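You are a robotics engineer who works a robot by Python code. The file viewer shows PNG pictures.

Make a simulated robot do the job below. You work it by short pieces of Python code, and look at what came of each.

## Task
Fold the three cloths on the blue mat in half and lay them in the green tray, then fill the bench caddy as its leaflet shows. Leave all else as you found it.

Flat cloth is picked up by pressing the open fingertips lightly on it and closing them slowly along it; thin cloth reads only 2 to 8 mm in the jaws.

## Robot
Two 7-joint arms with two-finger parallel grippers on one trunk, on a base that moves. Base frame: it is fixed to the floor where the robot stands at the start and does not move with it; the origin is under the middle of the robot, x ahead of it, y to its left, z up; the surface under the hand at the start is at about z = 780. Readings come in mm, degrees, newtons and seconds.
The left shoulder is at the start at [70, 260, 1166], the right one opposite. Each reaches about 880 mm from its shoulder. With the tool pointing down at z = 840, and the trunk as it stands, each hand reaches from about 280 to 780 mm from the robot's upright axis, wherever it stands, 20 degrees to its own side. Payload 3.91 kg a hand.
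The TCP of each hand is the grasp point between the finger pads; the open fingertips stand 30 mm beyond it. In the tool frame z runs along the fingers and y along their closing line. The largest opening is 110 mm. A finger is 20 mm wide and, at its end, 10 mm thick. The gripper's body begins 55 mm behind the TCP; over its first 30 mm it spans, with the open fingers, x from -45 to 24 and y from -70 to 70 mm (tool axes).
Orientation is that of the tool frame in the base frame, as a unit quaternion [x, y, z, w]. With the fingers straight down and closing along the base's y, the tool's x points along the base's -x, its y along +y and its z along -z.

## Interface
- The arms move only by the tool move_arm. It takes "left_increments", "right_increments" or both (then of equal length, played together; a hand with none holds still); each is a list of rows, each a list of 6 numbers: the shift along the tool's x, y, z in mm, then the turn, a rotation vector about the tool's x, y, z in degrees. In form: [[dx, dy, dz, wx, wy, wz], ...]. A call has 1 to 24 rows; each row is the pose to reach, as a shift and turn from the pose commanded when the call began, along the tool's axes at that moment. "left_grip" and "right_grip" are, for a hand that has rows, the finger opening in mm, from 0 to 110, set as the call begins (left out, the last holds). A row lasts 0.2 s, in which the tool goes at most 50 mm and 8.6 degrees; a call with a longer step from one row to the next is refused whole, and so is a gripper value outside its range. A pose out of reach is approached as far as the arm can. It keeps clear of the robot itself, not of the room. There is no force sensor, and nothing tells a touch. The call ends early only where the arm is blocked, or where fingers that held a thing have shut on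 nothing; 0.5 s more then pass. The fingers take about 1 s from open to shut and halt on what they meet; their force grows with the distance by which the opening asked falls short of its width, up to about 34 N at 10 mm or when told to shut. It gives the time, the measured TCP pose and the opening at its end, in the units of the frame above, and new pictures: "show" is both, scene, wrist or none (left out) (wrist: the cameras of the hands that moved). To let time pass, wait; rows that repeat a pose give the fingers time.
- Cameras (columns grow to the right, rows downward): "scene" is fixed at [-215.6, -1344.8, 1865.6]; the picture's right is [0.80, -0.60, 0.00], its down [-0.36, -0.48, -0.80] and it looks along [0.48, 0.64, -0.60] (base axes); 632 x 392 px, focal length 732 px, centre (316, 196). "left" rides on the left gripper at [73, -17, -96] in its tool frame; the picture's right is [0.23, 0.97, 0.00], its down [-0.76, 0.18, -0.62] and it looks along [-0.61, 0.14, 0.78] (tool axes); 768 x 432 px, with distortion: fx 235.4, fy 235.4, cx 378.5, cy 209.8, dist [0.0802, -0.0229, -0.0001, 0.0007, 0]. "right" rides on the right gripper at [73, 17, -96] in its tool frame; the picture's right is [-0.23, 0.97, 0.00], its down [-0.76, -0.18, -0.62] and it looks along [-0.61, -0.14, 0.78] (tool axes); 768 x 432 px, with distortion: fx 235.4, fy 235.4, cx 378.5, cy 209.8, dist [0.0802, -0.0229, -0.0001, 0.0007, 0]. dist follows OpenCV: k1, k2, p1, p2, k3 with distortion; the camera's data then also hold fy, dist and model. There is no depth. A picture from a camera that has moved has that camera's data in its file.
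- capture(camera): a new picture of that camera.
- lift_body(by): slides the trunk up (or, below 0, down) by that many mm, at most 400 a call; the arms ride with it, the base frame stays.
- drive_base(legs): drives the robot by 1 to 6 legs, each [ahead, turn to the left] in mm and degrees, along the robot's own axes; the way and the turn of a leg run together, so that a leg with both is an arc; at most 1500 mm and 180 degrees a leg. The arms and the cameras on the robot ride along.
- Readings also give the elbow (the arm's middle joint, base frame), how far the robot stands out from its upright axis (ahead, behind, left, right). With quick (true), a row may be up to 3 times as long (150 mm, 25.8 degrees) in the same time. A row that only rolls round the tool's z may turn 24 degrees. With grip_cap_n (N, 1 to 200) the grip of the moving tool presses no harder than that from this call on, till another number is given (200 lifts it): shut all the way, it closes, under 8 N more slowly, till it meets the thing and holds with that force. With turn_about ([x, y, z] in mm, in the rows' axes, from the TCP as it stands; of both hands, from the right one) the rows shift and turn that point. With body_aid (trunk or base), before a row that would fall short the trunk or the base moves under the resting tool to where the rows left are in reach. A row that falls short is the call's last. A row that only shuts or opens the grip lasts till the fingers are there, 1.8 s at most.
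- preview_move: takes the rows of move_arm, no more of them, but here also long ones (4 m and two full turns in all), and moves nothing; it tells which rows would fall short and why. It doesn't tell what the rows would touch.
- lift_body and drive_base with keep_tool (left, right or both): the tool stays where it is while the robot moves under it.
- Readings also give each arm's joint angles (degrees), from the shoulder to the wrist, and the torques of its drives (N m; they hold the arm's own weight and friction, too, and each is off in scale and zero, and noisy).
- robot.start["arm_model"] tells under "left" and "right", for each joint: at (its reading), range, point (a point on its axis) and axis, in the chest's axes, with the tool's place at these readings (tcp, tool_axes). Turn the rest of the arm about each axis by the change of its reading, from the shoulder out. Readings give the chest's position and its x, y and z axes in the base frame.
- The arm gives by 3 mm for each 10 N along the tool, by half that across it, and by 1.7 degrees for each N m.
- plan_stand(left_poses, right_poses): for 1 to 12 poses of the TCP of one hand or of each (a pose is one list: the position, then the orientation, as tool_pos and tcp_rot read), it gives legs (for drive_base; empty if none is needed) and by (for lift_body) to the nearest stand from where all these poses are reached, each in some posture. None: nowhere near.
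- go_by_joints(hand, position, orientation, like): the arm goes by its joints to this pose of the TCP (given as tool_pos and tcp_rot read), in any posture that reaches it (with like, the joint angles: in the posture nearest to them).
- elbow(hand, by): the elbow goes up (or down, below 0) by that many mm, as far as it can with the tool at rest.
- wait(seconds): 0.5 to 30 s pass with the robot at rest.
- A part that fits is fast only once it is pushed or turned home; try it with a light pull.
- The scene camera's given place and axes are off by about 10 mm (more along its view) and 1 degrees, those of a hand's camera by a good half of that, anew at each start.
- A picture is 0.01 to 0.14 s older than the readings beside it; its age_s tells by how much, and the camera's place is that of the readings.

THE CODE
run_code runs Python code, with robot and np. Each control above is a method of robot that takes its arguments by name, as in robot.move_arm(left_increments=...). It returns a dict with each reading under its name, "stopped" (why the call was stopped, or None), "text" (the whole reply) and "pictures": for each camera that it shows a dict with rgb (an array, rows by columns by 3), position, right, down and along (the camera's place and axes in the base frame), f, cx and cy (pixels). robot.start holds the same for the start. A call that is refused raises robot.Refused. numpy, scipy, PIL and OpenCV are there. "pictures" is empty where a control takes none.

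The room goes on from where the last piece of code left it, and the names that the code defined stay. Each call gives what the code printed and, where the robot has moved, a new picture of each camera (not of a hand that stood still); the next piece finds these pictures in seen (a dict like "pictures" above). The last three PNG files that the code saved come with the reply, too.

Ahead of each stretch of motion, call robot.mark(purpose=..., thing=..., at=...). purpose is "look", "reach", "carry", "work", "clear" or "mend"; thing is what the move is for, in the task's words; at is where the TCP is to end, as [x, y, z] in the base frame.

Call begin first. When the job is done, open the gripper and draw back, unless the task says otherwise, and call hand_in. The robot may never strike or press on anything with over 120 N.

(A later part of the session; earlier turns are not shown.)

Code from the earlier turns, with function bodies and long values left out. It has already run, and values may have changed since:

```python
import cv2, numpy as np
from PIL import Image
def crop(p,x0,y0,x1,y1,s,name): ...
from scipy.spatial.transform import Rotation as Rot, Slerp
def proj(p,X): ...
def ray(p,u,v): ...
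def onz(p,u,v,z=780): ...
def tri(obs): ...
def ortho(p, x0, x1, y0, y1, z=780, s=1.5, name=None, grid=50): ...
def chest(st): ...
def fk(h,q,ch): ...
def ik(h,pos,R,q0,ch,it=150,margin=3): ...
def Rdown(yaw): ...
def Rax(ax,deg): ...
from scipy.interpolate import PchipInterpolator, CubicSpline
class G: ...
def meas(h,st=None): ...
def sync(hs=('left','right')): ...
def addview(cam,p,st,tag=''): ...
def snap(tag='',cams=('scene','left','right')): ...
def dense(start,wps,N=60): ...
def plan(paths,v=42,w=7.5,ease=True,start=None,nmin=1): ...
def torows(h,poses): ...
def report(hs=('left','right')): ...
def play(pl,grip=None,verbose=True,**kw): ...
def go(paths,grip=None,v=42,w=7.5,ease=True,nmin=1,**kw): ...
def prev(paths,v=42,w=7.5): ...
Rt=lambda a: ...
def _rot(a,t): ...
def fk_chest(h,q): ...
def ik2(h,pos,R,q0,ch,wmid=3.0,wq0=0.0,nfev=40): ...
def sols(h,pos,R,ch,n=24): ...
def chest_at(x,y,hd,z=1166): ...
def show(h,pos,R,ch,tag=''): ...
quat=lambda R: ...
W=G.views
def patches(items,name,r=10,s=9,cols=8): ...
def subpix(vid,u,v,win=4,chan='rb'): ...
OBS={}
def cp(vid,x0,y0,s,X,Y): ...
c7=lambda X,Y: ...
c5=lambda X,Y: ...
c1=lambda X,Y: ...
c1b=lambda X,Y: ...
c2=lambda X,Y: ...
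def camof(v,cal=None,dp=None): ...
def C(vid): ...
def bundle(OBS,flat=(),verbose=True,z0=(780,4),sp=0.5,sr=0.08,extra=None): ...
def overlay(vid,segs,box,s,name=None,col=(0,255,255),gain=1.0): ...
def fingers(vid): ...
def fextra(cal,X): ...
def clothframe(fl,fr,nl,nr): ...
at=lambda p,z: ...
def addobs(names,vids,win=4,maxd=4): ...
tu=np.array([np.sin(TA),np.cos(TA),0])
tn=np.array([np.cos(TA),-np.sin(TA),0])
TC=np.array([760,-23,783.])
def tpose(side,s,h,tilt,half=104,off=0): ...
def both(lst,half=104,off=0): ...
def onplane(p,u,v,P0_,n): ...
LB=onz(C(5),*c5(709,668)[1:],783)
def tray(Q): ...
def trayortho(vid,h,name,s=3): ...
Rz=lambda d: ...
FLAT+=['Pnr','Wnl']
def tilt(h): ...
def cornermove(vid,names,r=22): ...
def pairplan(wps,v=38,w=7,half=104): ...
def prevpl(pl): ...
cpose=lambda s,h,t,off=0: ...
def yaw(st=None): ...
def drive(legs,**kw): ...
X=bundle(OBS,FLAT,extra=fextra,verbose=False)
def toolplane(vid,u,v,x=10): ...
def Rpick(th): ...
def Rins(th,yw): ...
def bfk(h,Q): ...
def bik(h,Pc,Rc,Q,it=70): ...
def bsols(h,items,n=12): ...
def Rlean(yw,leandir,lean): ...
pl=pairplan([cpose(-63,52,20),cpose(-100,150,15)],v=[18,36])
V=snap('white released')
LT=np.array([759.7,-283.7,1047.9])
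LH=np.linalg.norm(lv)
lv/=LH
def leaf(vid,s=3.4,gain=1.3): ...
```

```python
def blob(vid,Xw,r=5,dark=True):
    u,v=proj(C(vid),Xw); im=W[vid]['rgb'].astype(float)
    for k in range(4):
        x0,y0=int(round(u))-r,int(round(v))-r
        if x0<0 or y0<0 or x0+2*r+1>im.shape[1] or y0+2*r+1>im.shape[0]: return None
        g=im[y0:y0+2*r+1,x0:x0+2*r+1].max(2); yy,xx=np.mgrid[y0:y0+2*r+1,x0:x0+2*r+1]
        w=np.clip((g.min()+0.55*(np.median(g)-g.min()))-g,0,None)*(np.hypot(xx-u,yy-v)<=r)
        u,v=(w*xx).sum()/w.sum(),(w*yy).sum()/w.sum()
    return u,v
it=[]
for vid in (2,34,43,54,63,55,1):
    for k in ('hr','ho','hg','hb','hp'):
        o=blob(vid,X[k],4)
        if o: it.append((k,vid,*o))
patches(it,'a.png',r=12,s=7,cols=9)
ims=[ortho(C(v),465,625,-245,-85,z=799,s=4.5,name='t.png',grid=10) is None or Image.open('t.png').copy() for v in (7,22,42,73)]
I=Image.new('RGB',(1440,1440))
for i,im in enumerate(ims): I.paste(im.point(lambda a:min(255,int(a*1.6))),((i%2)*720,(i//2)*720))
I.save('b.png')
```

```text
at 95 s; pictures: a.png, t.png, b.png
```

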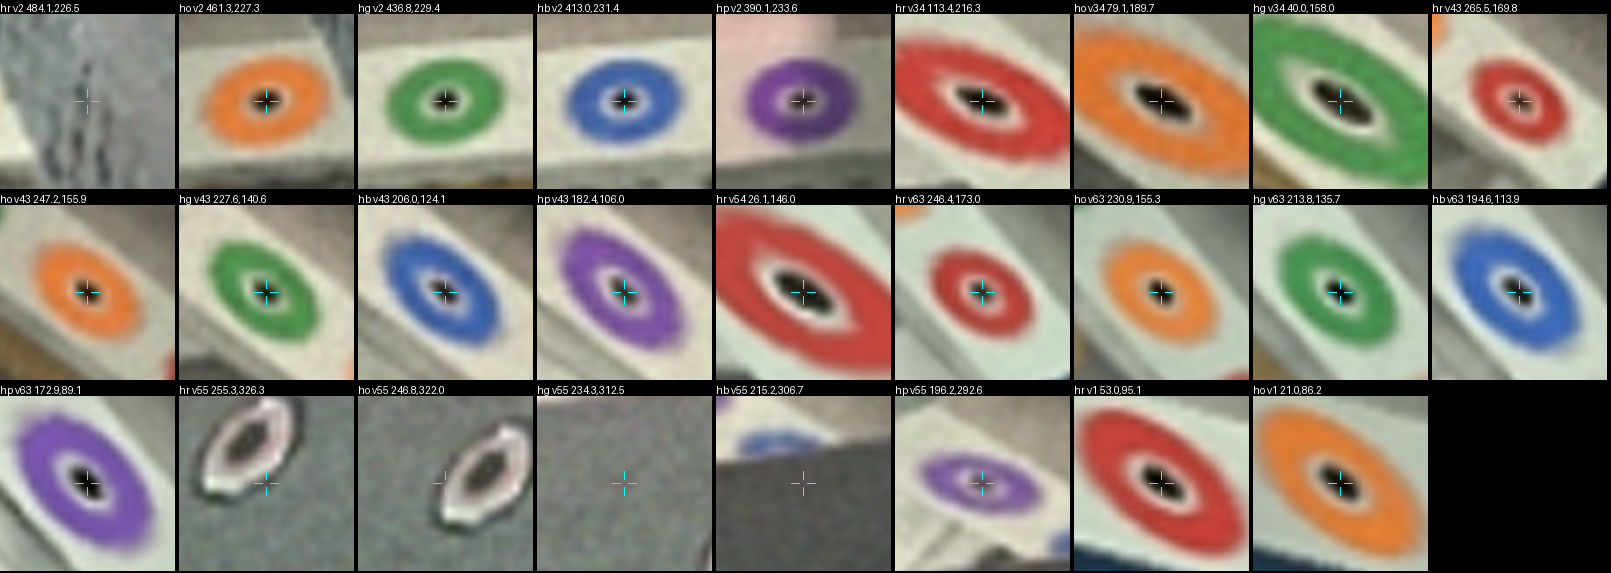

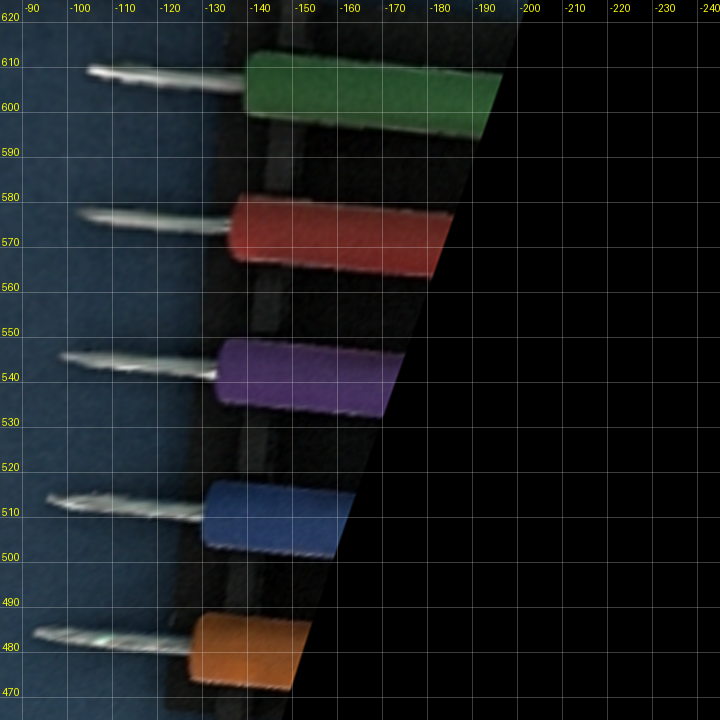

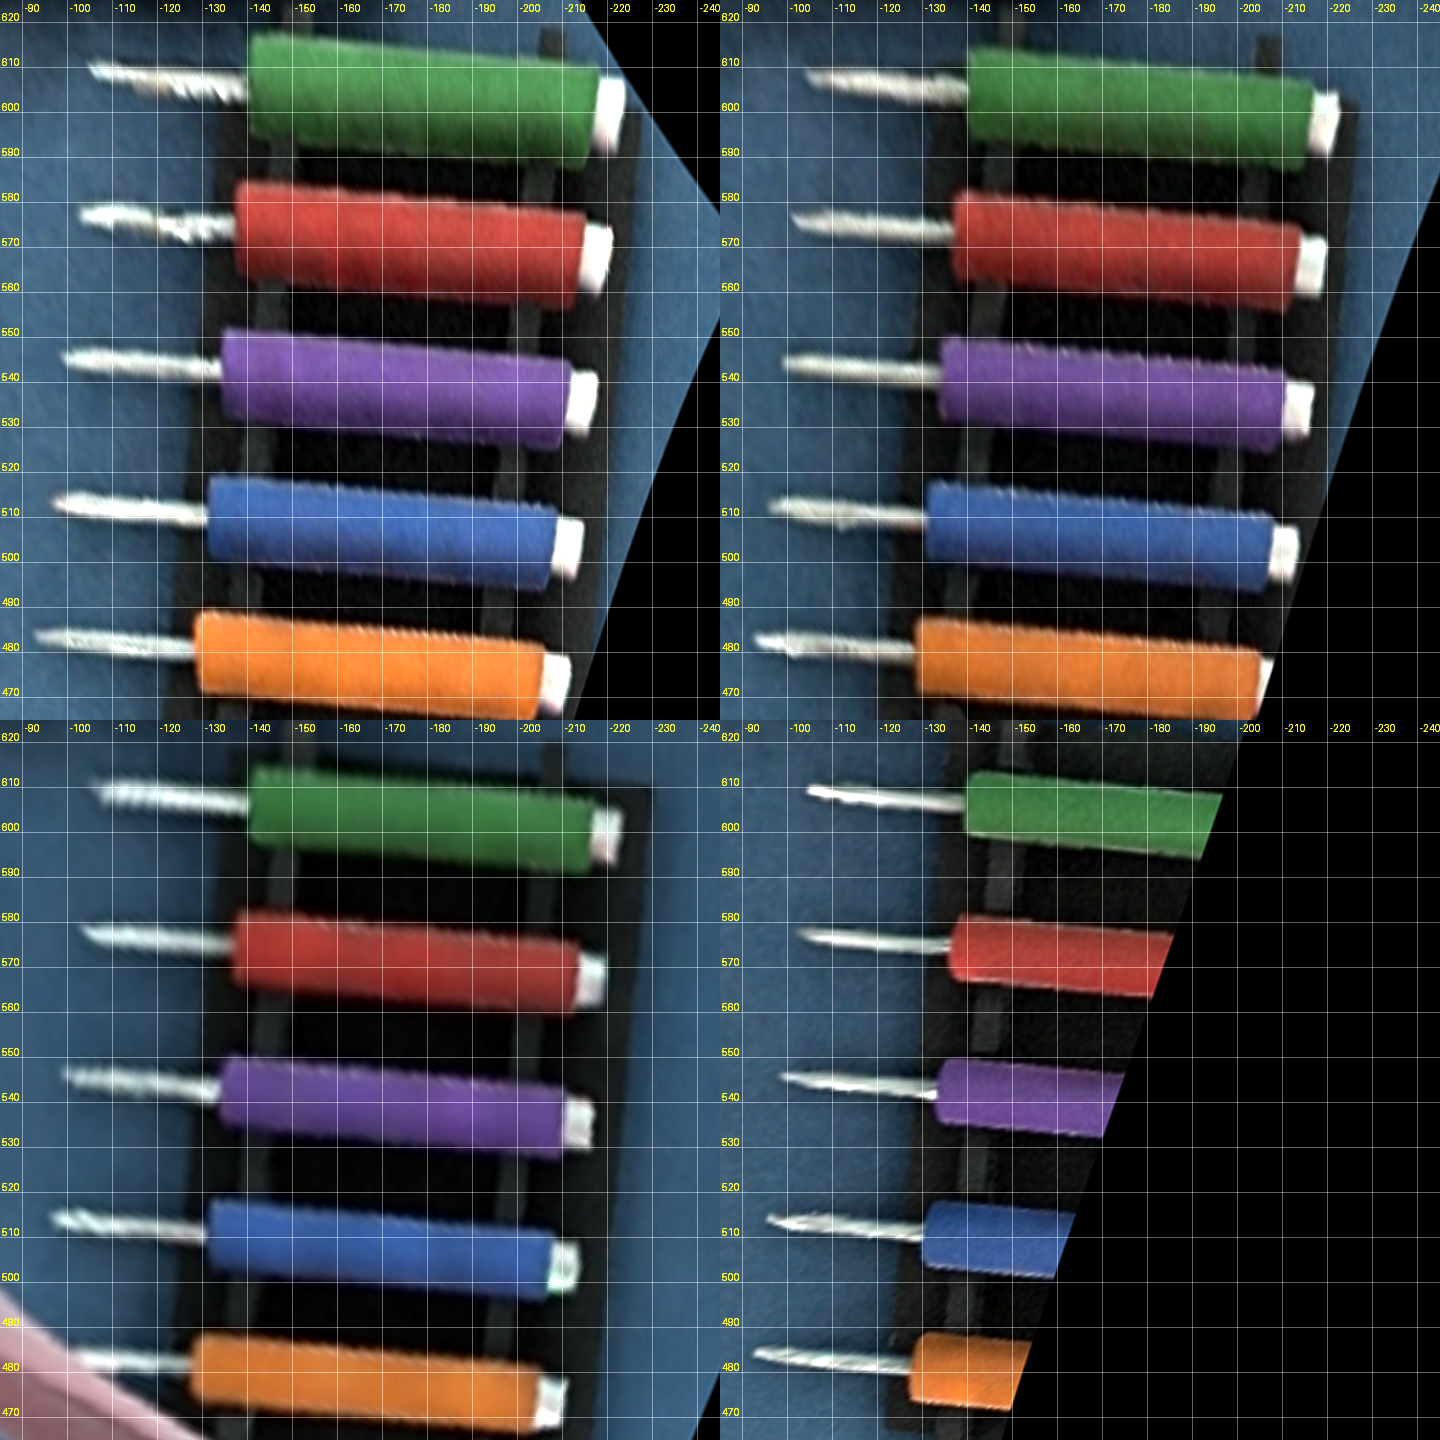

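```python
good=[o for o in it if not (o[1]==55 or o[1]==54 or (o[1]==2 and o[0]=='hr'))]
for k in ('hr','ho','hg','hb','hp'):
    OBS[k]=[o for o in OBS[k] if o[0]==5]+[tuple(o[1:]) for o in good if o[0]==k]
X=bundle(OBS,FLAT,extra=fextra)
for k in ('hr','ho','hg','hb','hp','to','tb','tp','tr','tg'): print(k,X[k])
ortho(C(34),480,570,-470,-360,z=830,s=9,name='a.png',grid=10)
SA=np.radians(4.9); su=np.array([np.sin(SA),np.cos(SA),0]); sn=np.array([np.cos(SA),-np.sin(SA),0])
TIP={'g':[608.5,-105,799.2],'r':[576.7,-102,799.2],'p':[545.2,-98.5,799.2],'b':[513.3,-95.7,799.2],'o':[483.5,-93,799.2]}
RPK=Rax(sn,45)@Rdown(90-4.9); GL=77; GD=22
def pickpose(k,up=0): return np.array(TIP[k])-GL*su-GD*RPK[:,2]+[0,0,up],RPK
def rollrows(p_list,R0,R1,roll,ntilt,nroll,rshare=0.15):
    """rotation: tilt (with a share of the roll) in ntilt rows, then a pure roll; positions along a smooth path"""
    Rm=R1@Rz(-roll*(1-rshare)); Rs=[]
    if ntilt:
        sl=Slerp([0,1],Rot.from_matrix([R0,Rm])); w=np.ones(ntilt); w[0]=.6
        Rs=[sl([x])[0].as_matrix() for x in np.cumsum(w)/w.sum()]
    w=np.ones(nroll); w[0]=.7; w[-1]=.4; w[-2]=.8
    Rs+=[Rm@Rz(roll*(1-rshare)*x) for x in np.cumsum(w)/w.sum()]
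    K=len(Rs); ps=np.array(p_list); d=np.r_[0,np.cumsum(np.linalg.norm(np.diff(ps,axis=0),axis=1))]
    f=PchipInterpolator(d,ps); w=np.ones(K); w[0]=.6; w[-1]=.4; w[-2]=.8
    return [(f(d[-1]*x),R) for x,R in zip(np.cumsum(w)/w.sum(),Rs)]
def steps(h,rows):
    pr=[G.cmd[h]]+rows
    return [(round(float(np.linalg.norm(b[0]-a[0]))),round(float(np.degrees(Rot.from_matrix(a[1].T@b[1]).magnitude())),1)) for a,b in zip(pr,pr[1:])]
p0,R0=G.cmd['right']
z0,z1=R0[:,2],RPK[:,2]; Rt_=Rax(np.cross(z0,z1),np.degrees(np.arccos(z0@z1)))@R0
roll=np.degrees(Rot.from_matrix(Rt_.T@RPK).as_rotvec()[2]); roll=roll-360 if roll>0 else roll; print(roll)
rows=rollrows([p0,[585,-150,950],[560,-185,915],pickpose('r',55)[0]],R0,RPK,roll,8,13,0.17)
print(steps('right',rows))
park=(np.array([350,330,1000.]),Rdown(-95))
pll=plan({'left':[(np.array([520,190,1005.]),Rax(tu,-6)@Rdown(-95)),park]},v=30)['left']; pll+= [pll[-1]]*(len(rows)-len(pll))
pl={'left':pll,'right':rows}; prevpl(pl)
```

```text
scene [8.14, 2.59, -7.84, -0.26, -0.71, 0.25] sd [4.79, 3.86, 4.11, 0.13, 0.16, 0.13]
left [-0.97, 4.88, 1.55, -0.1, -0.01, -0.25] sd [0.7, 0.56, 0.73, 0.16, 0.14, 0.11]
right [10.25, 9.76, -3.84, -0.13, -0.0, -0.67] sd [0.6, 0.44, 0.64, 0.15, 0.1, 0.09]
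z 780.0908474426557 0.9460668200082126
view 1 17 rms 0.42 []
view 6 2 rms 0.22 []
view 7 15 rms 0.38 []
view 5 24 rms 0.58 [('tb', np.float64(2.1))]
view 9 2 rms 0.13 []
view 10 4 rms 0.09 []
view 2 15 rms 0.23 []
view 33 2 rms 0.28 []
view 34 7 rms 0.14 []
view 43 5 rms 0.10 []
view 63 5 rms 0.13 []
view 20 2 rms 0.29 []
hr [ 547.1 -381.2  829. ]
ho [ 544.2 -413.2  828.8]
hg [ 541.3 -444.9  828.7]
hb [ 538.3 -476.6  828.7]
hp [ 535.2 -508.3  829.1]
to [484.4 -92.9 798. ]
tb [514.2 -96.3 797.6]
tp [546.  -99.4 797.9]
tr [ 578.2 -102.1  797.9]
tg [ 610.  -105.1  798.5]
-174.15502676273576
[(6, 4.4), (10, 7.3), (9, 7.3), (9, 7.3), (9, 7.3), (8, 7.3), (8, 7.3), (8, 7.3), (8, 8.5), (9, 12.1), (10, 12.1), (10, 12.1), (9, 12.1), (8, 12.1), (7, 12.1), (8, 12.1), (8, 12.1), (9, 12.1), (9, 12.1), (8, 9.7), (4, 4.9)]
21 rows: every row is in reach
at 95 s; pictures: scene, a.png
```

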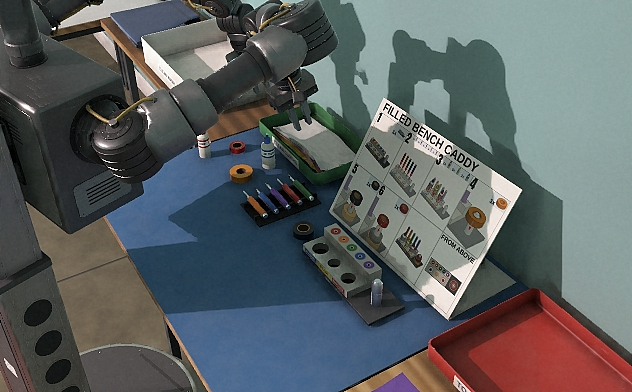

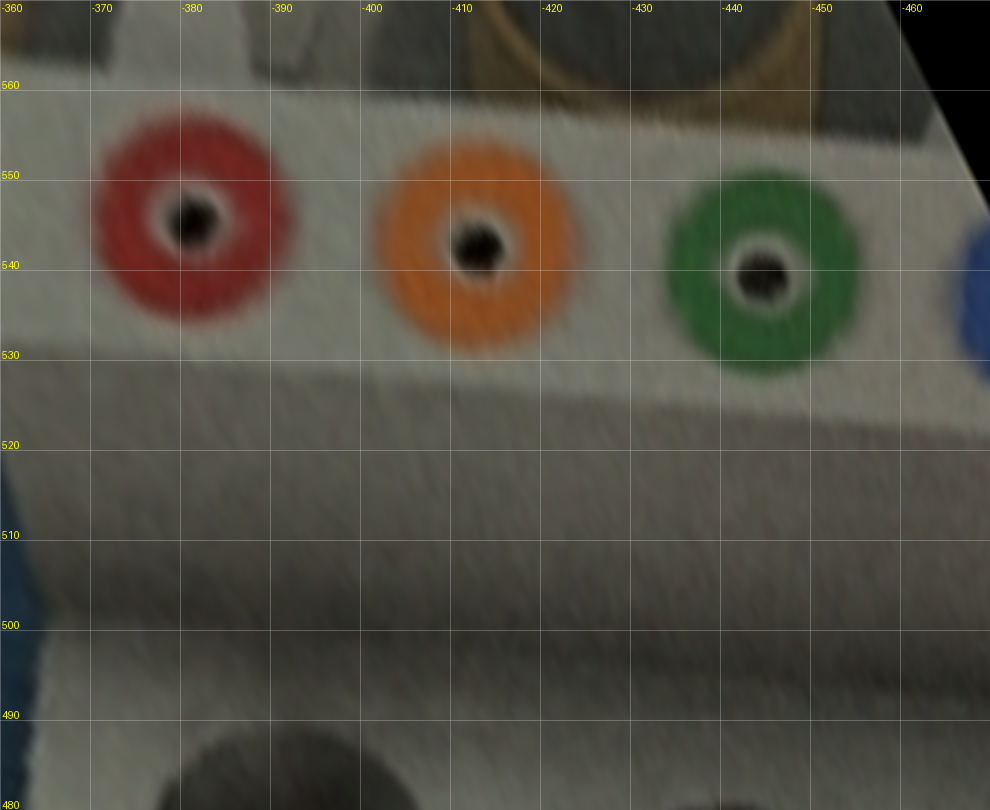

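```python
for x in (24,20):
    print(x,[toolplane(73,*uv,x=x) for uv in [(186,307),(530,263),(137,374),(574,340),(150,381),(560,345)]])
def box(p,R,x0,x1,y0,y1,z0,z1):
    c=lambda x,y,z:p+R@np.array([x,y,z]); s=[]
    for z in (z0,z1): s.append([c(x0,y0,z),c(x1,y0,z),c(x1,y1,z),c(x0,y1,z),c(x0,y0,z)])
    for x in (x0,x1):
        for y in (y0,y1): s.append([c(x,y,z0),c(x,y,z1)])
    return s
ims=[]
for sv,hv in ((53,55),(32,34),(71,73),(0,2),(62,64),(56,58)):
    p,R=W[hv]['tool']; u,v=proj(C(sv),p-60*R[:,2]); b=(int(u)-48,int(v)-55,int(u)+48,int(v)+50)
    ims.append(overlay(sv,box(p,R,-45,24,-70,70,-85,-55)+[[C(hv)['position']],[p],[p,p-190*R[:,2]]],b,5.3,gain=1.8))
I=Image.new('RGB',(1530,1115))
for i,im in enumerate(ims): I.paste(im,((i%3)*510,(i//3)*558))
I.save('a.png')
# leaflet's lower-left corner from hand cameras
patches([('LB',34,187,262),('LB',43,313,208),('LB',63,279,216),('LB',42,241,33),('LB',1,200,152)],'b.png',r=14,s=8)
```

```text
24 [array([ 24. , -52.8, -55.7]), array([ 24. ,  55.7, -56. ]), array([ 24. , -53.6, -74.5]), array([ 24. ,  54.7, -75.6]), array([ 24. , -47.8, -76.5]), array([ 24. ,  51.7, -76.4])]
20 [array([ 20. , -58. , -52.8]), array([ 20. ,  57.5, -53.2]), array([ 20. , -59. , -72.8]), array([ 20. ,  56.6, -74. ]), array([ 20. , -52.8, -75. ]), array([ 20. ,  53.3, -74.9])]
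at 95 s; pictures: a.png, b.png
```

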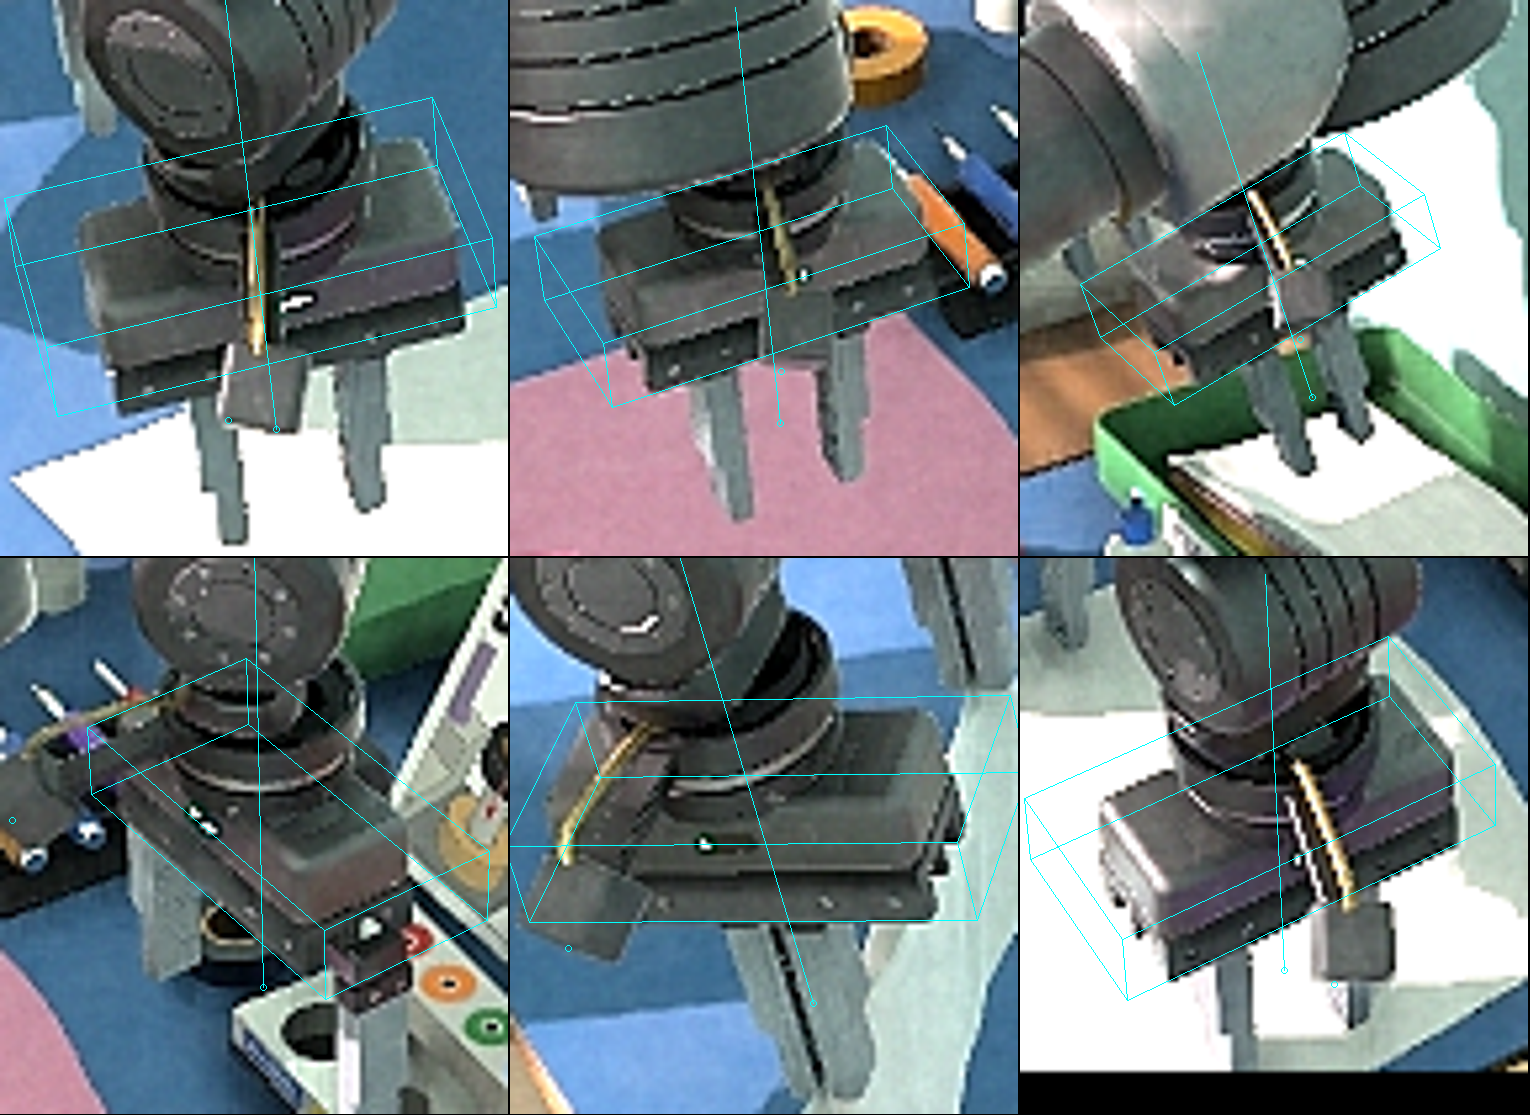

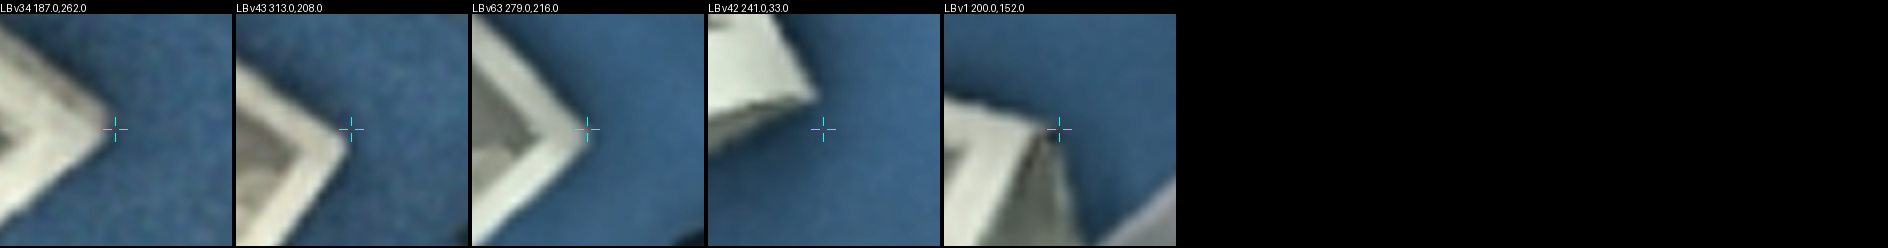

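```python
LB,e=tri([(C(v),a,b) for v,a,b in [(34,186,261.5),(43,312.6,210.3),(63,279,217),(42,240.5,29.3),(1,198,151.5)]]); print('LB',LB,np.round(e,1))
def plane(vid,a,b): n=np.cross(ray(C(vid),*a),ray(C(vid),*b)); return n/np.linalg.norm(n)
patches([('TR',64,101,367),('BR',64,218,218),('BR',43,61,29),('BR',55,57,204),('BR',5,447,319),('TR',5,522,190),('TL',5,384,97),('peg',43,107,44),('peg',55,148,273),('peg',2,335,237),('peg',63,108,10),('peg',5,377,281),('peg',58,100,392),('peg',64,265,241)],'a.png',r=14,s=7,cols=7)
crop(W[73],130,0,290,70,9,'b.png'); crop(W[42],80,80,190,140,9,'c.png')
```

```text
LB [ 613.6 -271.1  781.4] [0.5 0.3 1.  1.4 0.5]
at 95 s; pictures: a.png, b.png, c.png
```

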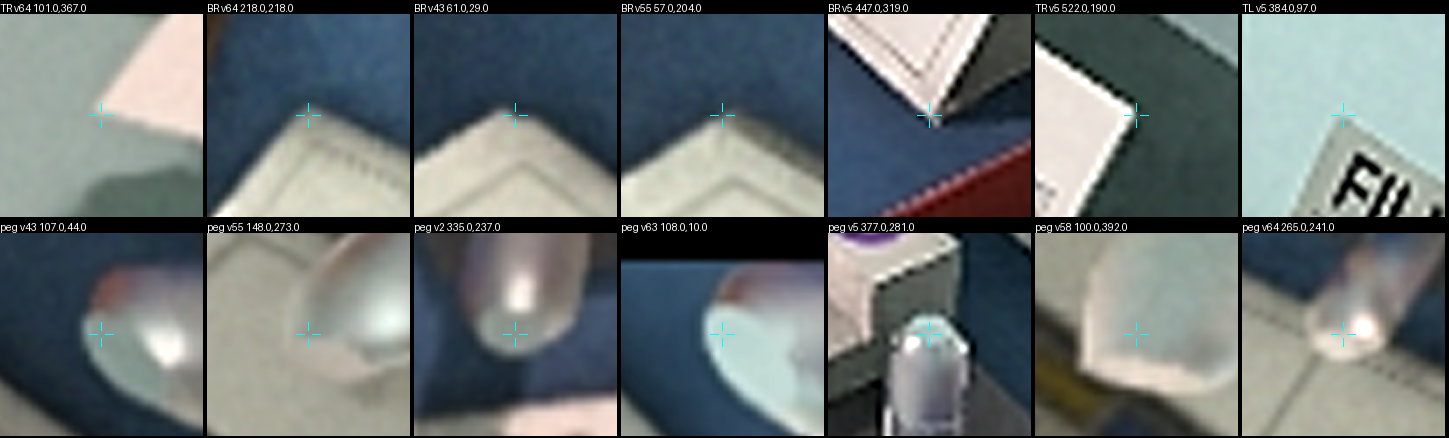

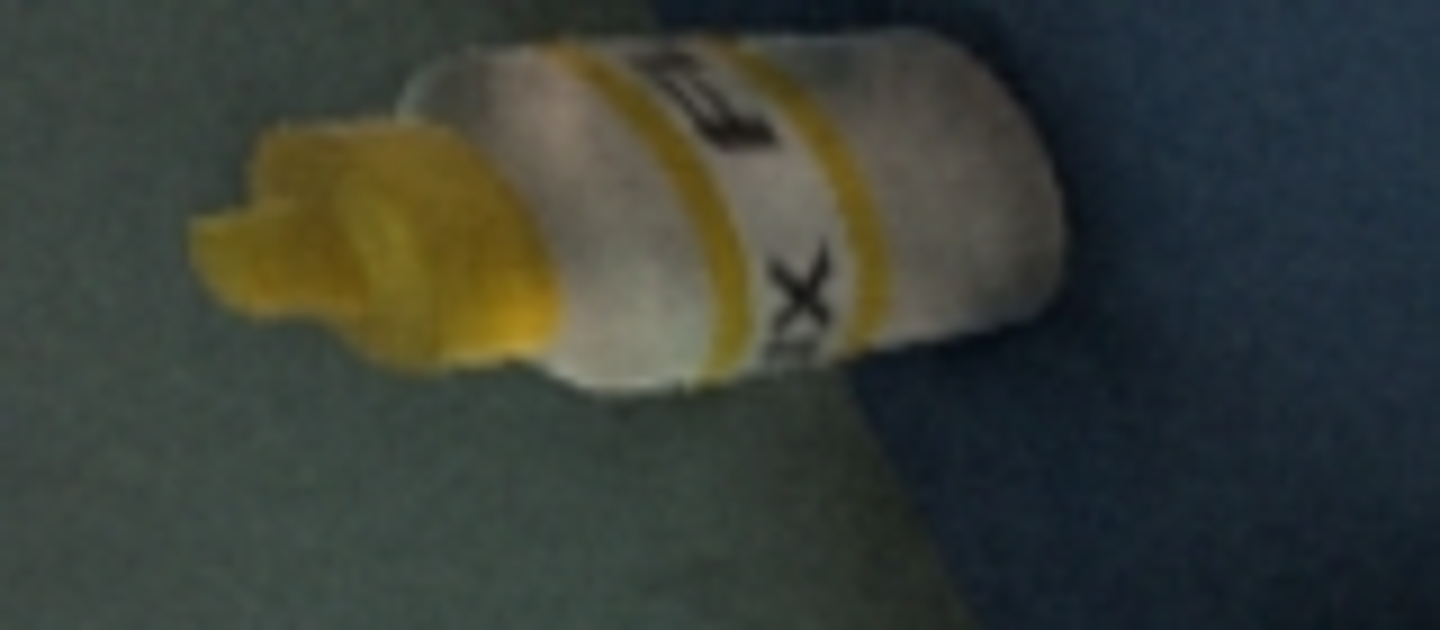

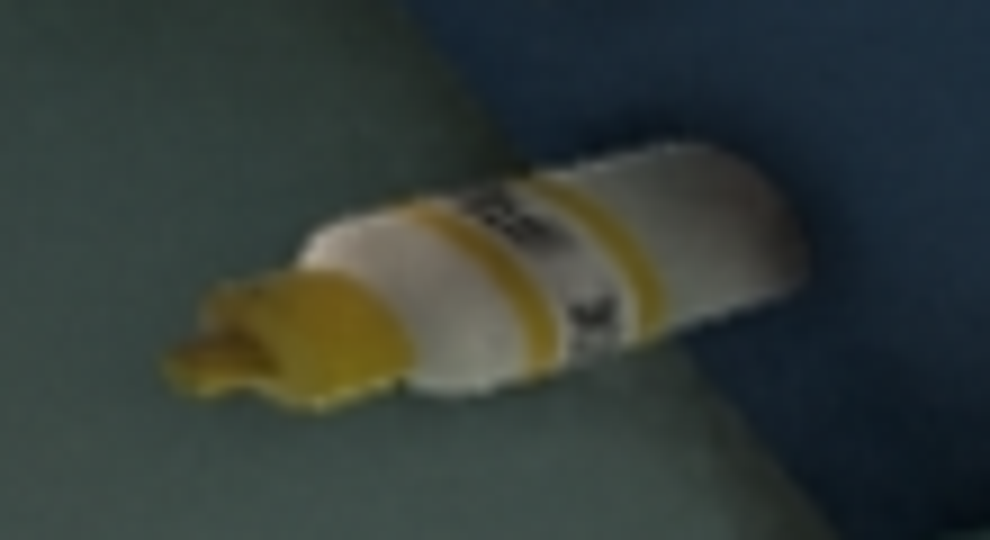

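```python
T=lambda l: tri([(C(v),a,b) for v,a,b in l])
TR,e=T([(64,100,366.5),(5,522,190)]); print('TR',TR,e)
BR,e=T([(64,218,217.5),(43,60,29),(5,447.3,319)]); print('BR',BR,e)
PEG,e=T([(43,108.5,48),(2,334.3,236.5),(63,110.5,15),(5,377,280.3),(64,264.6,242.3)]); print('peg top',PEG,np.round(e,1))
FX,e=T([cp(73,130,0,9,215,255),cp(42,80,80,9,180,372)]); print('flux tip',FX,e, onz(C(73),*cp(73,130,0,9,950,175)[1:],780))
eu=(BR-LB); LW=np.linalg.norm(eu); eu/=LW; ev=TR-BR; ev-=eu*(ev@eu); LH=np.linalg.norm(ev); ev/=LH; en=np.cross(eu,ev); print(LW,LH,ev,en, proj(C(5),LB+LH*ev))
def sbox(x0,x1,y0,y1,z0,z1,st=7):
    g=np.stack(np.meshgrid(*[np.linspace(a,b,max(2,int((b-a)/st)+1)) for a,b in ((x0,x1),(y0,y1),(z0,z1))]),-1).reshape(-1,3)
    m=(g[:,0]==x0)|(g[:,0]==x1)|(g[:,1]==y0)|(g[:,1]==y1)|(g[:,2]==z0)|(g[:,2]==z1); return g[m]
def scyl(r,z0,z1): return np.array([[r*np.cos(a),r*np.sin(a),z] for a in np.linspace(0,6.28,28) for z in np.linspace(z0,z1,int((z1-z0)/10)+2)])
def handpts(op):
    w=op/2; yb=max(58,w+16)
    d={'body':np.vstack([sbox(-45,24,-58,58,-105,-55),sbox(-15,15,-yb,yb,-75,-50)]),'cam':np.vstack([sbox(62,102,2,42,-128,-88),sbox(24,80,0,32,-135,-105)]),'wrist':np.vstack([scyl(36,-135,-105),scyl(54,-250,-135)])}
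    d['fing']=np.vstack([sbox(-10,10,w,w+10,2,30,3),sbox(-10,10,-w-10,-w,2,30,3),sbox(-10,10,w,w+15,-55,2,4),sbox(-10,10,-w-15,-w,-55,2,4)]); return d
def d_box(o,A,lo,hi):
    def f(P_):
        q=(P_-o)@A; d=np.maximum(np.array(lo)-q,q-np.array(hi)); return np.linalg.norm(np.maximum(d,0),axis=1)+np.minimum(d.max(1),0)
    return f
def d_cyl(a,b,r):
    a=np.array(a,float); b=np.array(b,float); L=np.linalg.norm(b-a); u_=(b-a)/L
    def f(P_):
        t=(P_-a)@u_; rr=np.linalg.norm(P_-a-np.outer(t,u_),axis=1); d=np.c_[rr-r,np.abs(t-L/2)-L/2]; return np.linalg.norm(np.maximum(d,0),axis=1)+np.minimum(d.max(1),0)
    return f
AX=np.stack([tn,tu,[0,0,1]],1); HOLE={k:np.array([*X['h'+k][:2],829.6]) for k in 'rogbp'}
OB={'leaflet':d_box(LB,np.stack([eu,ev,en],1),[-1,0,-4],[LW+1,LH+1,1]),'mat':lambda P_:P_[:,2]-780,'wall':lambda P_:96-(P_-TC)@tn,
 'tray':d_box(TC,AX,[-101,-158,-5],[88,156,37]),'rack':d_box(np.array(TIP['p']),AX,[-80,-122,-20],[75,-27,-15.2]),
 'caddy hi':d_box(HOLE['g'],AX,[-15,-86,-50],[15,86,0]),'caddy lo':d_box(HOLE['g'],AX,[-70,-86,-50],[15,86,-21]),'peg':d_cyl(at(PEG,780),PEG,10.5),
 'alc':d_cyl([605,-23,780],[605,-23,880],18),'rem':d_cyl([497,117,780],[497,117,880],17),'flux':d_cyl(at(FX,780),FX,15),
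 'blk':d_cyl([519,-295,780],[519,-295,797],24),'org':d_cyl([523,-21,780],[523,-21,799],29),'red':d_cyl([578,92,780],[578,92,797],20)}
for k in TIP: OB['sd '+k]=d_cyl(np.array(TIP[k])-35*su,np.array(TIP[k])-116*su,6.8)
def clear(rows,op,skip=(),lim=25,extra=None):
    hp=handpts(op); out={}
    if extra is not None: hp['load']=extra
    for i,(p,R) in enumerate(rows):
        for pn,pts in hp.items():
            P_=pts@R.T+p
            for on,f in OB.items():
                if on in skip: continue
                d=f(P_).min()
                if d<lim and d<out.get((pn,on),(1e9,))[0]: out[(pn,on)]=(d,i)
    return ', '.join(f'{a}/{b} {d:.1f}@{i}' for (a,b),(d,i) in sorted(out.items(),key=lambda x:x[1][0]))
def pickpose(k,up=0,th=45,side=0,gl=77,gd=22):
    R=Rax(su,side)@Rax(sn,th)@Rdown(90-4.9); return np.array(TIP[k])-gl*su-gd*R[:,2]+[0,0,up],R
for k in 'rg':
    for th,side,gl,gd in ((45,0,77,22),(45,0,68,22),(38,0,68,21),(35,0,66,21),(30,0,66,20),(38,-8,68,23),(45,-10,68,24)):
        print(k,th,side,gl,gd,clear([pickpose(k,0,th,side,gl,gd)],22,skip=('sd '+k,)+(('sd r',) if k=='g' else ())))
```

```text
TR [ 741.3 -699.1 1043.8] [0.9571797996298386, 0.9571797996297774]
BR [ 591.7 -689.8  782.7] [0.8899847082850635, 0.7672883552497226, 0.17652372643433656]
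peg top [ 503.1 -574.   852.8] [1.3 0.9 1.6 0.6 1.5]
flux tip [ 805.4 -244.8  872.1] [0.0876580631551949, 0.08765806315539648] [ 808.1 -244.9  780. ]
419.31153467261646 301.0998028436705 [ 0.5 -0.   0.9] [-0.9  0.   0.5] [383.6  97.6]
r 45 0 77 22 fing/sd p 2.3@0, fing/sd g 2.4@0, fing/rack 2.5@0, fing/mat 6.5@0, body/leaflet 13.2@0
r 45 0 68 22 fing/sd p 2.3@0, fing/sd g 2.4@0, fing/rack 2.5@0, fing/mat 6.5@0, body/leaflet 16.2@0
r 38 0 68 21 fing/rack 2.0@0, fing/sd p 3.7@0, fing/sd g 3.8@0, fing/mat 6.0@0, body/leaflet 22.3@0
r 35 0 66 21 fing/rack 2.1@0, fing/sd p 3.9@0, fing/sd g 4.1@0, fing/mat 6.1@0
r 30 0 66 20 fing/rack 1.5@0, fing/sd p 3.9@0, fing/sd g 4.1@0, fing/mat 5.5@0
r 38 -8 68 23 fing/rack 0.7@0, fing/sd p 1.2@0, fing/sd g 3.8@0, fing/mat 4.7@0
r 45 -10 68 24 fing/sd p -0.8@0, fing/rack 0.4@0, fing/sd g 3.7@0, fing/mat 4.4@0, body/leaflet 24.4@0
g 45 0 77 22 body/leaflet -2.1@0, fing/rack 2.5@0, fing/mat 6.5@0, fing/tray 20.9@0
g 45 0 68 22 body/leaflet -1.6@0, fing/rack 2.5@0, fing/mat 6.5@0, fing/tray 20.1@0
g 38 0 68 21 body/leaflet -0.9@0, fing/rack 2.0@0, fing/mat 6.0@0, fing/tray 18.3@0
g 35 0 66 21 fing/rack 2.1@0, body/leaflet 3.9@0, fing/mat 6.1@0, fing/tray 17.0@0
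g 30 0 66 20 fing/rack 1.5@0, fing/mat 5.5@0, body/leaflet 9.4@0, fing/tray 16.3@0
g 38 -8 68 23 fing/rack 0.7@0, fing/mat 4.7@0, body/leaflet 6.8@0, fing/tray 20.3@0
g 45 -10 68 24 fing/rack 0.4@0, body/leaflet 2.0@0, fing/mat 4.4@0, fing/tray 20.3@0, body/blk 24.6@0
at 95 s; pictures: none, as the robot has not moved
```

```python
def inspose(k,up=0,th=45,yw=180,gl=77,gd=22):
    """up: height of the handle's lower end over the caddy's top"""
    R=Rz(yw)@Rax(sn,-90)@Rax(sn,th)@Rdown(90-4.9); return HOLE[k]+[0,0,gl-35+up]-gd*R[:,2],R
chn=chest(G.st); order='rogbp'
for i,k in enumerate(order):
    OBk=dict(OB)
    for j in order[:i]: OB['in '+j]=d_cyl(HOLE[j],HOLE[j]+[0,0,81],6.8)
    for th,yw,gl,gd in ((45,180,75,22),(45,165,75,22),(28,135,68,20),(28,150,68,20)):
        if th<40 and k!='g': continue
        ps=inspose(k,0,th,yw,gl,gd); Q,m=bsols('right',[(ps[0],ps[1],chn),(ps[0]+[0,0,125],ps[1],chn)],24); m=np.where((Q[:,:,0]>40)&(Q[:,:,2]<-40),m,-1)
        print(k,th,yw,clear([ps],22),'|',[(round(mm.max()),q[mm.argmax()].round().astype(int).tolist()) for q,mm in zip(Q,m)])
    OB.clear(); OB.update(OBk)
for k,a in (('g',(28,0,68,20)),('g',(28,-4,68,21)),('g',(25,0,68,20)),('r',(45,0,75,22)),('o',(45,0,75,22))):
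    ps=pickpose(k,0,*a); Q,m=bsols('right',[(ps[0],ps[1],chn)],24); m=np.where((Q[:,:,0]>40)&(Q[:,:,2]<-40),m,-1)
    print(k,a,clear([ps],22,skip=('sd '+k,)+(('sd r',) if k=='g' else ())),[(round(mm.max()),q[mm.argmax()].round().astype(int).tolist()) for q,mm in zip(Q,m)])
rows=rollrows([p0,[585,-150,950],[560,-180,915],pickpose('r',50,gl=75)[0]],R0,RPK,roll,8,13,0.17)
print(clear(rows,22,lim=50))
```

```text
r 45 180  | [(35, [63, 82, -77, 103, -49, 29, 42]), (26, [124, 84, -121, 108, -58, 37, 52])]
r 45 165  | [(32, [52, 87, -71, 112, -36, 18, 57]), (27, [121, 90, -114, 117, -55, 25, 68])]
o 45 180 fing/in r 15.4@0, cam/peg 22.7@0 | [(37, [81, 84, -98, 100, -47, 34, 39]), (20, [131, 86, -127, 104, -63, 40, 45])]
o 45 165 fing/in r 11.7@0 | [(35, [73, 90, -93, 109, -36, 22, 54]), (30, [52, 94, -48, 114, -53, 29, 64])]
g 45 180 fing/in o 15.2@0, cam/peg 23.7@0 | [(33, [80, 85, -96, 95, -51, 37, 33]), (14, [129, 87, -123, 99, -70, 42, 38])]
g 45 165 fing/in o 11.6@0, cam/peg 23.8@0 | [(39, [41, 92, -63, 105, -35, 27, 51]), (34, [41, 98, -41, 110, -50, 34, 59])]
g 28 135 fing/in o 2.5@0, fing/caddy hi 19.5@0 | [(27, [57, 97, -107, 117, 16, 7, 67]), (17, [44, 110, -76, 127, 3, 8, 80])]
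g 28 150 fing/in o 7.5@0, fing/caddy hi 19.5@0 | [(36, [45, 95, -90, 108, 8, 25, 63]), (28, [120, 108, -117, 116, -41, 25, 66])]
b 45 180 fing/in g 15.1@0 | [(30, [85, 86, -103, 90, -54, 41, 27]), (6, [120, 87, -112, 92, -78, 43, 29])]
b 45 165 fing/in g 11.5@0 | [(43, [72, 93, -92, 101, -39, 32, 46]), (34, [40, 100, -43, 105, -50, 38, 55])]
p 45 180 fing/in b 15.1@0 | [(23, [75, 86, -91, 84, -61, 44, 19]), (2, [139, 86, -133, 85, -82, 46, 20])]
p 45 165 fing/in b 11.6@0 | [(43, [68, 94, -89, 95, -41, 36, 42]), (21, [65, 97, -61, 99, -63, 40, 45])]
g (28, 0, 68, 20) fing/rack 1.7@0, fing/mat 5.7@0, body/leaflet 10.9@0, fing/tray 16.6@0 [(36, [87, 45, -111, 101, -41, 3, -110])]
g (28, -4, 68, 21) fing/rack 1.1@0, fing/mat 5.1@0, body/leaflet 15.2@0, fing/tray 18.4@0 [(38, [80, 48, -101, 104, -46, -4, -113])]
g (25, 0, 68, 20) fing/rack 1.9@0, fing/mat 5.9@0, body/leaflet 15.0@0, fing/tray 16.3@0 [(34, [83, 45, -103, 100, -50, 1, -110])]
r (45, 0, 75, 22) fing/sd p 2.3@0, fing/sd g 2.4@0, fing/rack 2.5@0, fing/mat 6.5@0, body/leaflet 13.4@0 [(38, [76, 57, -106, 106, -25, 7, -119])]
o (45, 0, 75, 22) fing/sd b 1.3@0, fing/rack 2.5@0, fing/mat 6.5@0 [(20, [74, 61, -111, 124, -21, -7, -118])]
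fing/sd p 32.0@20, fing/sd g 32.0@20, fing/sd r 32.1@20, body/leaflet 38.1@20, cam/leaflet 49.5@12, fing/sd b 49.9@20
at 95 s; pictures: none, as the robot has not moved
```

```python
pl={'left':pll,'right':rows}
robot.mark(purpose='reach',thing='red screwdriver',at=[float(x) for x in pickpose('r',0,gl=75)[0]])
try:
    play(pl,grip={'left':110,'right':21})
    V=snap('over red sd',('scene','right'))
    vid=V['right']['id']
    ortho(C(vid),465,625,-225,-85,z=799,s=7,name='a.png',grid=10)
except robot.Refused as e: print('refused',e)
```

```text
refused row 10 steps farther than a row can; nothing moved
at 95 s; pictures: scene
```

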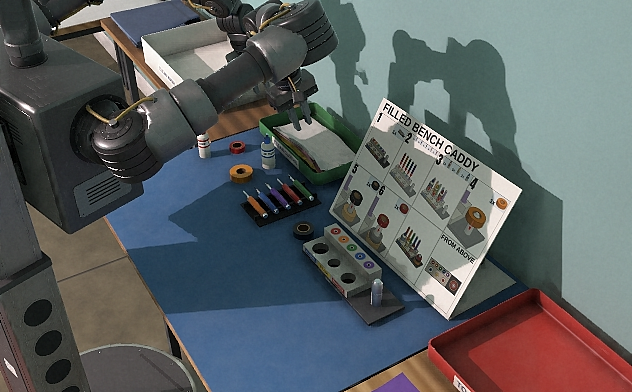

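```python
def flow(h,wps,R1,rolldir=0,v=44,w=8.4,ease=True,start=None):
    """wps: list of (position, share of the turn done there[, speed]); the turn is an even tilt plus a roll (rolldir fixes its sense)"""
    p0,R0=start or G.cmd[h]; z0,z1=R0[:,2],R1[:,2]; ang=np.degrees(np.arccos(np.clip(z0@z1,-1,1)))
    ax=np.cross(z0,z1) if ang>1e-3 else np.array([1.,0,0])
    roll=np.degrees(Rot.from_matrix((Rax(ax,ang)@R0).T@R1).as_rotvec()[2])
    if rolldir and roll*rolldir<0: roll+=360*rolldir
    ps=np.array([p0]+[np.array(a[0],float) for a in wps]); al=np.array([0]+[a[1] for a in wps],float); vs=np.array([a[2] if len(a)>2 else v for a in wps],float)
    tot=np.hypot(ang,roll)
    seg=np.maximum(np.linalg.norm(np.diff(ps,axis=0),axis=1)/vs,np.diff(al)*tot/w)+1e-3; kn=np.r_[0,np.cumsum(seg)]
    fp=PchipInterpolator(kn,ps); U=np.linspace(0,kn[-1],1500); P_=fp(U); A=np.interp(U,kn,al)
    vv=vs[np.clip(np.searchsorted(kn,U[1:])-1,0,len(vs)-1)]
    cost=np.maximum(np.linalg.norm(np.diff(P_,axis=0),axis=1)/vv,np.diff(A)*tot/w)+1e-9
    Cc=np.r_[0,np.cumsum(cost)]; Tt=Cc[-1]; K=max(1,int(np.ceil(Tt+(0.8 if ease and Tt>2 else 0))))
    wt=np.ones(K)
    if ease and Tt>2: wt[0]=.65; wt[-1]=.55
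    uu=np.interp(np.cumsum(wt)/wt.sum()*Tt,Cc,U); uu[-1]=kn[-1]
    out=[]
    for x in uu:
        a=np.interp(x,kn,al); out.append((fp(x),Rax(ax,ang*a)@R0@Rz(roll*a)))
    return out
rows=flow('right',[([585,-150,950],.4),([562,-180,915],.75),(pickpose('r',50,gl=75)[0],1)],RPK,-1)
print(len(rows),steps('right',rows)); print(clear(rows,22,lim=50))
pll=plan({'left':[(np.array([520,190,1005.]),Rax(tu,-6)@Rdown(-95)),park]},v=30)['left']; pll+= [pll[-1]]*(len(rows)-len(pll))
pl={'left':pll,'right':rows}
if prevpl(pl):
    robot.mark(purpose='reach',thing='red screwdriver',at=[float(x) for x in pickpose('r',0,gl=75)[0]])
    play(pl,grip={'left':110,'right':21})
    V=snap('over red sd',('scene','right'))
    vid=V['right']['id']
    ortho(C(vid),465,625,-225,-85,z=799,s=7,name='a.png',grid=10)
```

```text
23 [(6, 5.3), (9, 8.1), (9, 8.1), (8, 8.1), (8, 8.1), (8, 8.1), (7, 8.1), (7, 8.1), (6, 8.1), (6, 8.1), (7, 8.1), (7, 8.1), (7, 8.1), (7, 8.1), (7, 8.1), (7, 8.1), (7, 8.1), (7, 8.1), (8, 8.1), (9, 8.1), (10, 8.1), (11, 8.1), (6, 4.5)]
fing/sd p 32.0@22, fing/sd g 32.0@22, fing/sd r 32.1@22, body/leaflet 38.1@22, fing/sd b 49.9@22
23 rows: every row is in reach
left pos [348.8 331.2 998.6] err [-1.2  1.2 -1.4] rerr 0.3 open 109.7 q [126.1, 51.4, -117.8, 137.3, -74.9, 15.4, -113.3] tq [12.13, -5.87, 6.08, -1.37, -0.06, 0.04, 0.21]
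right pos [ 569.4 -192.3  865.1] err [ 0.4 -0.1  0.3] rerr 0.5 open 20.2 q [94.3, 56.1, -123.9, 111.9, -18.6, 8.2, -111.2] tq [15.9, -2.51, 7.08, 0.8, 1.57, 0.32, 0.09]
t 100.2 chest [35.0, -61.3, 1172.9] base [37.1, -64.5, 11.1] stopped None
views {'scene': 74, 'right': 75}
at 100 s; pictures: scene, right, left, a.png
```

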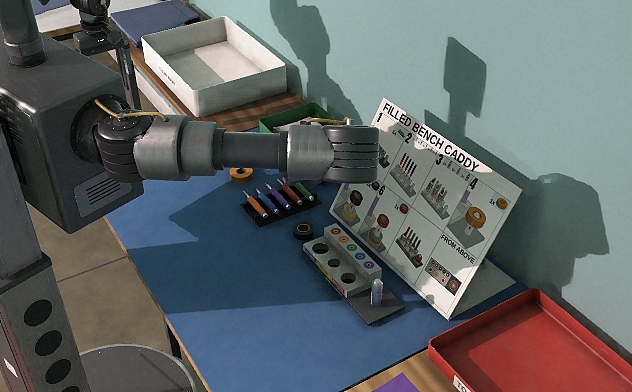

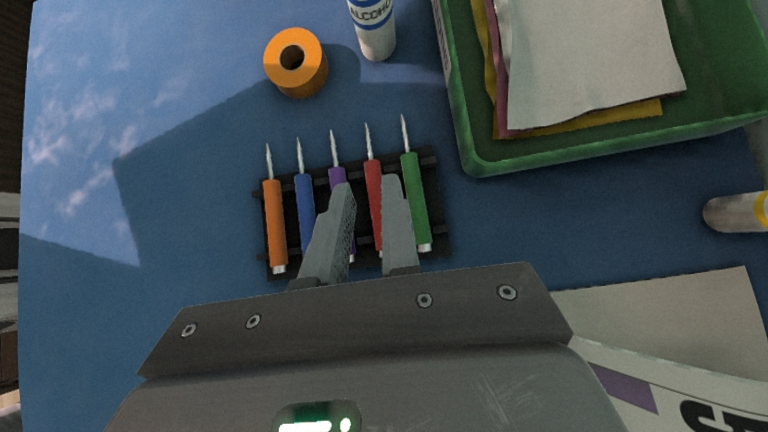

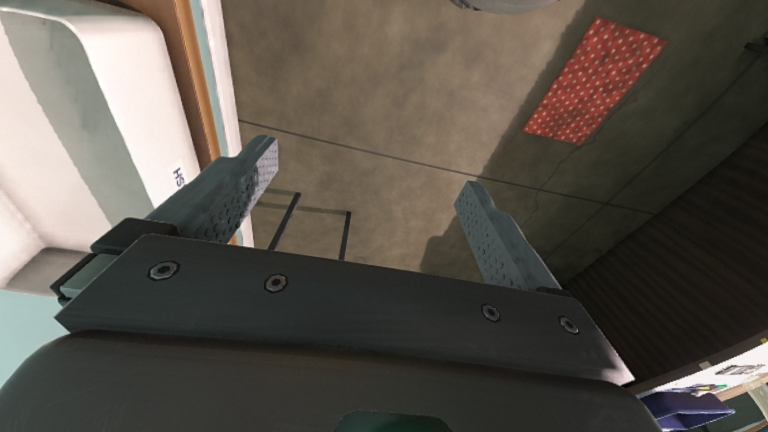

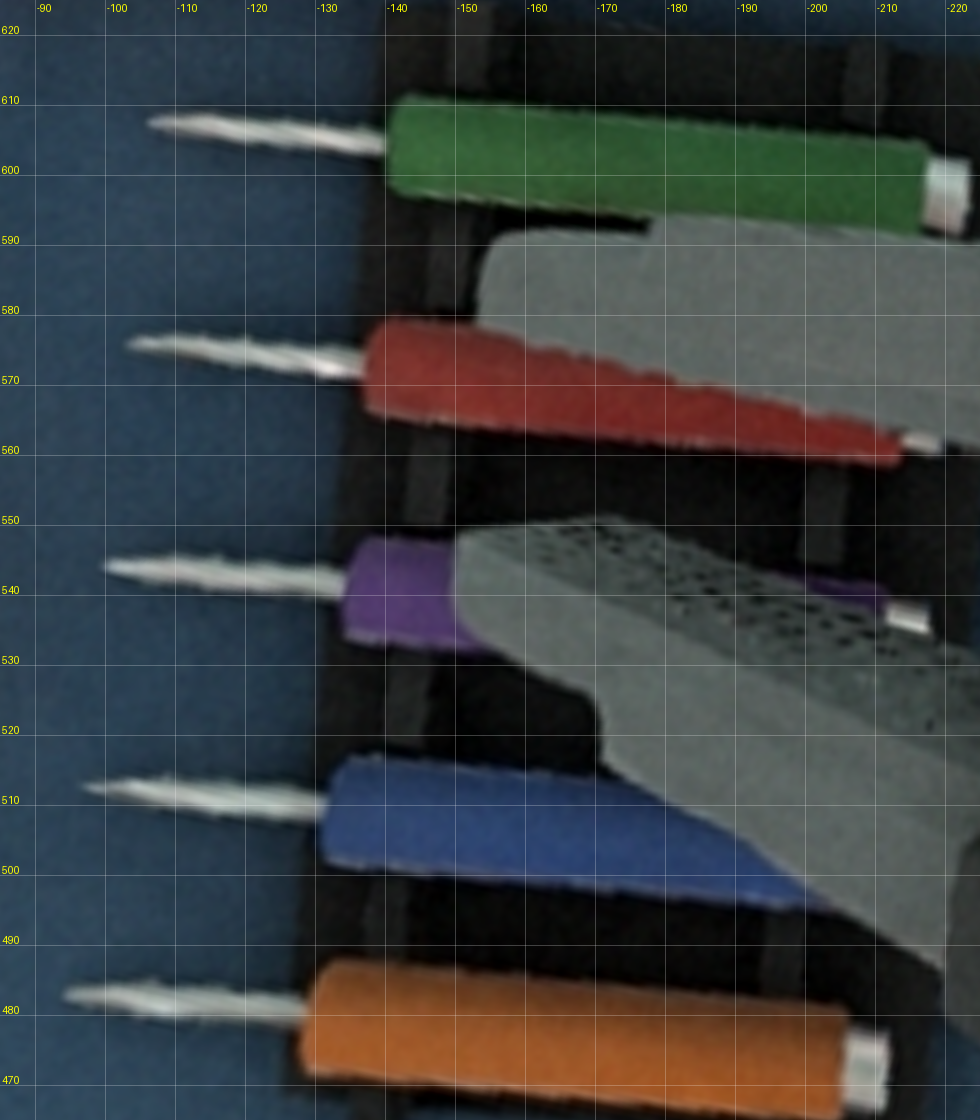

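```python
TIP={'g':[607.3,-106,798.6],'r':[575.8,-103,798.6],'p':[544,-99.7,798.6],'b':[512.4,-96.7,798.6],'o':[482.8,-94,798.6]}
for k in TIP: OB['sd '+k]=d_cyl(np.array(TIP[k])-35*su,np.array(TIP[k])-116*su,6.8)
GL=75
pk=pickpose('r',0,gl=GL); pk=(pk[0]-[0.3,0,0.2],pk[1])
go({'right':[(pk[0]+[0,0,16],pk[1]),pk]},v=[20,9])
V=snap('at red sd',('right',)); vid=V['right']['id']
p,R=meas('right'); a=np.array(TIP['r'])
print('screwdriver tip in tool',R.T@(a-p),'grasp',R.T@(a-GL*su-p))
overlay(vid,[[a,a-116*su]]+fingers(vid),(280,60,480,290),5,'a.png',gain=1.5)
```

```text
right pos [ 568.7 -193.2  814.4] err [0.9 0.  0.4] rerr 0.5 open 20.2 q [84.8, 54.6, -121.0, 106.9, -15.9, 7.4, -116.3] tq [15.99, 0.8, 6.9, 1.71, 1.47, 0.49, 0.01]
t 101.7 chest [35.1, -61.4, 1174.6] base [37.1, -64.5, 11.1] stopped None
views {'right': 76}
screwdriver tip in tool [52.5 -1.4 75.3] grasp [-0.3 -0.8 22.1]
at 102 s; pictures: scene, right, a.png
```

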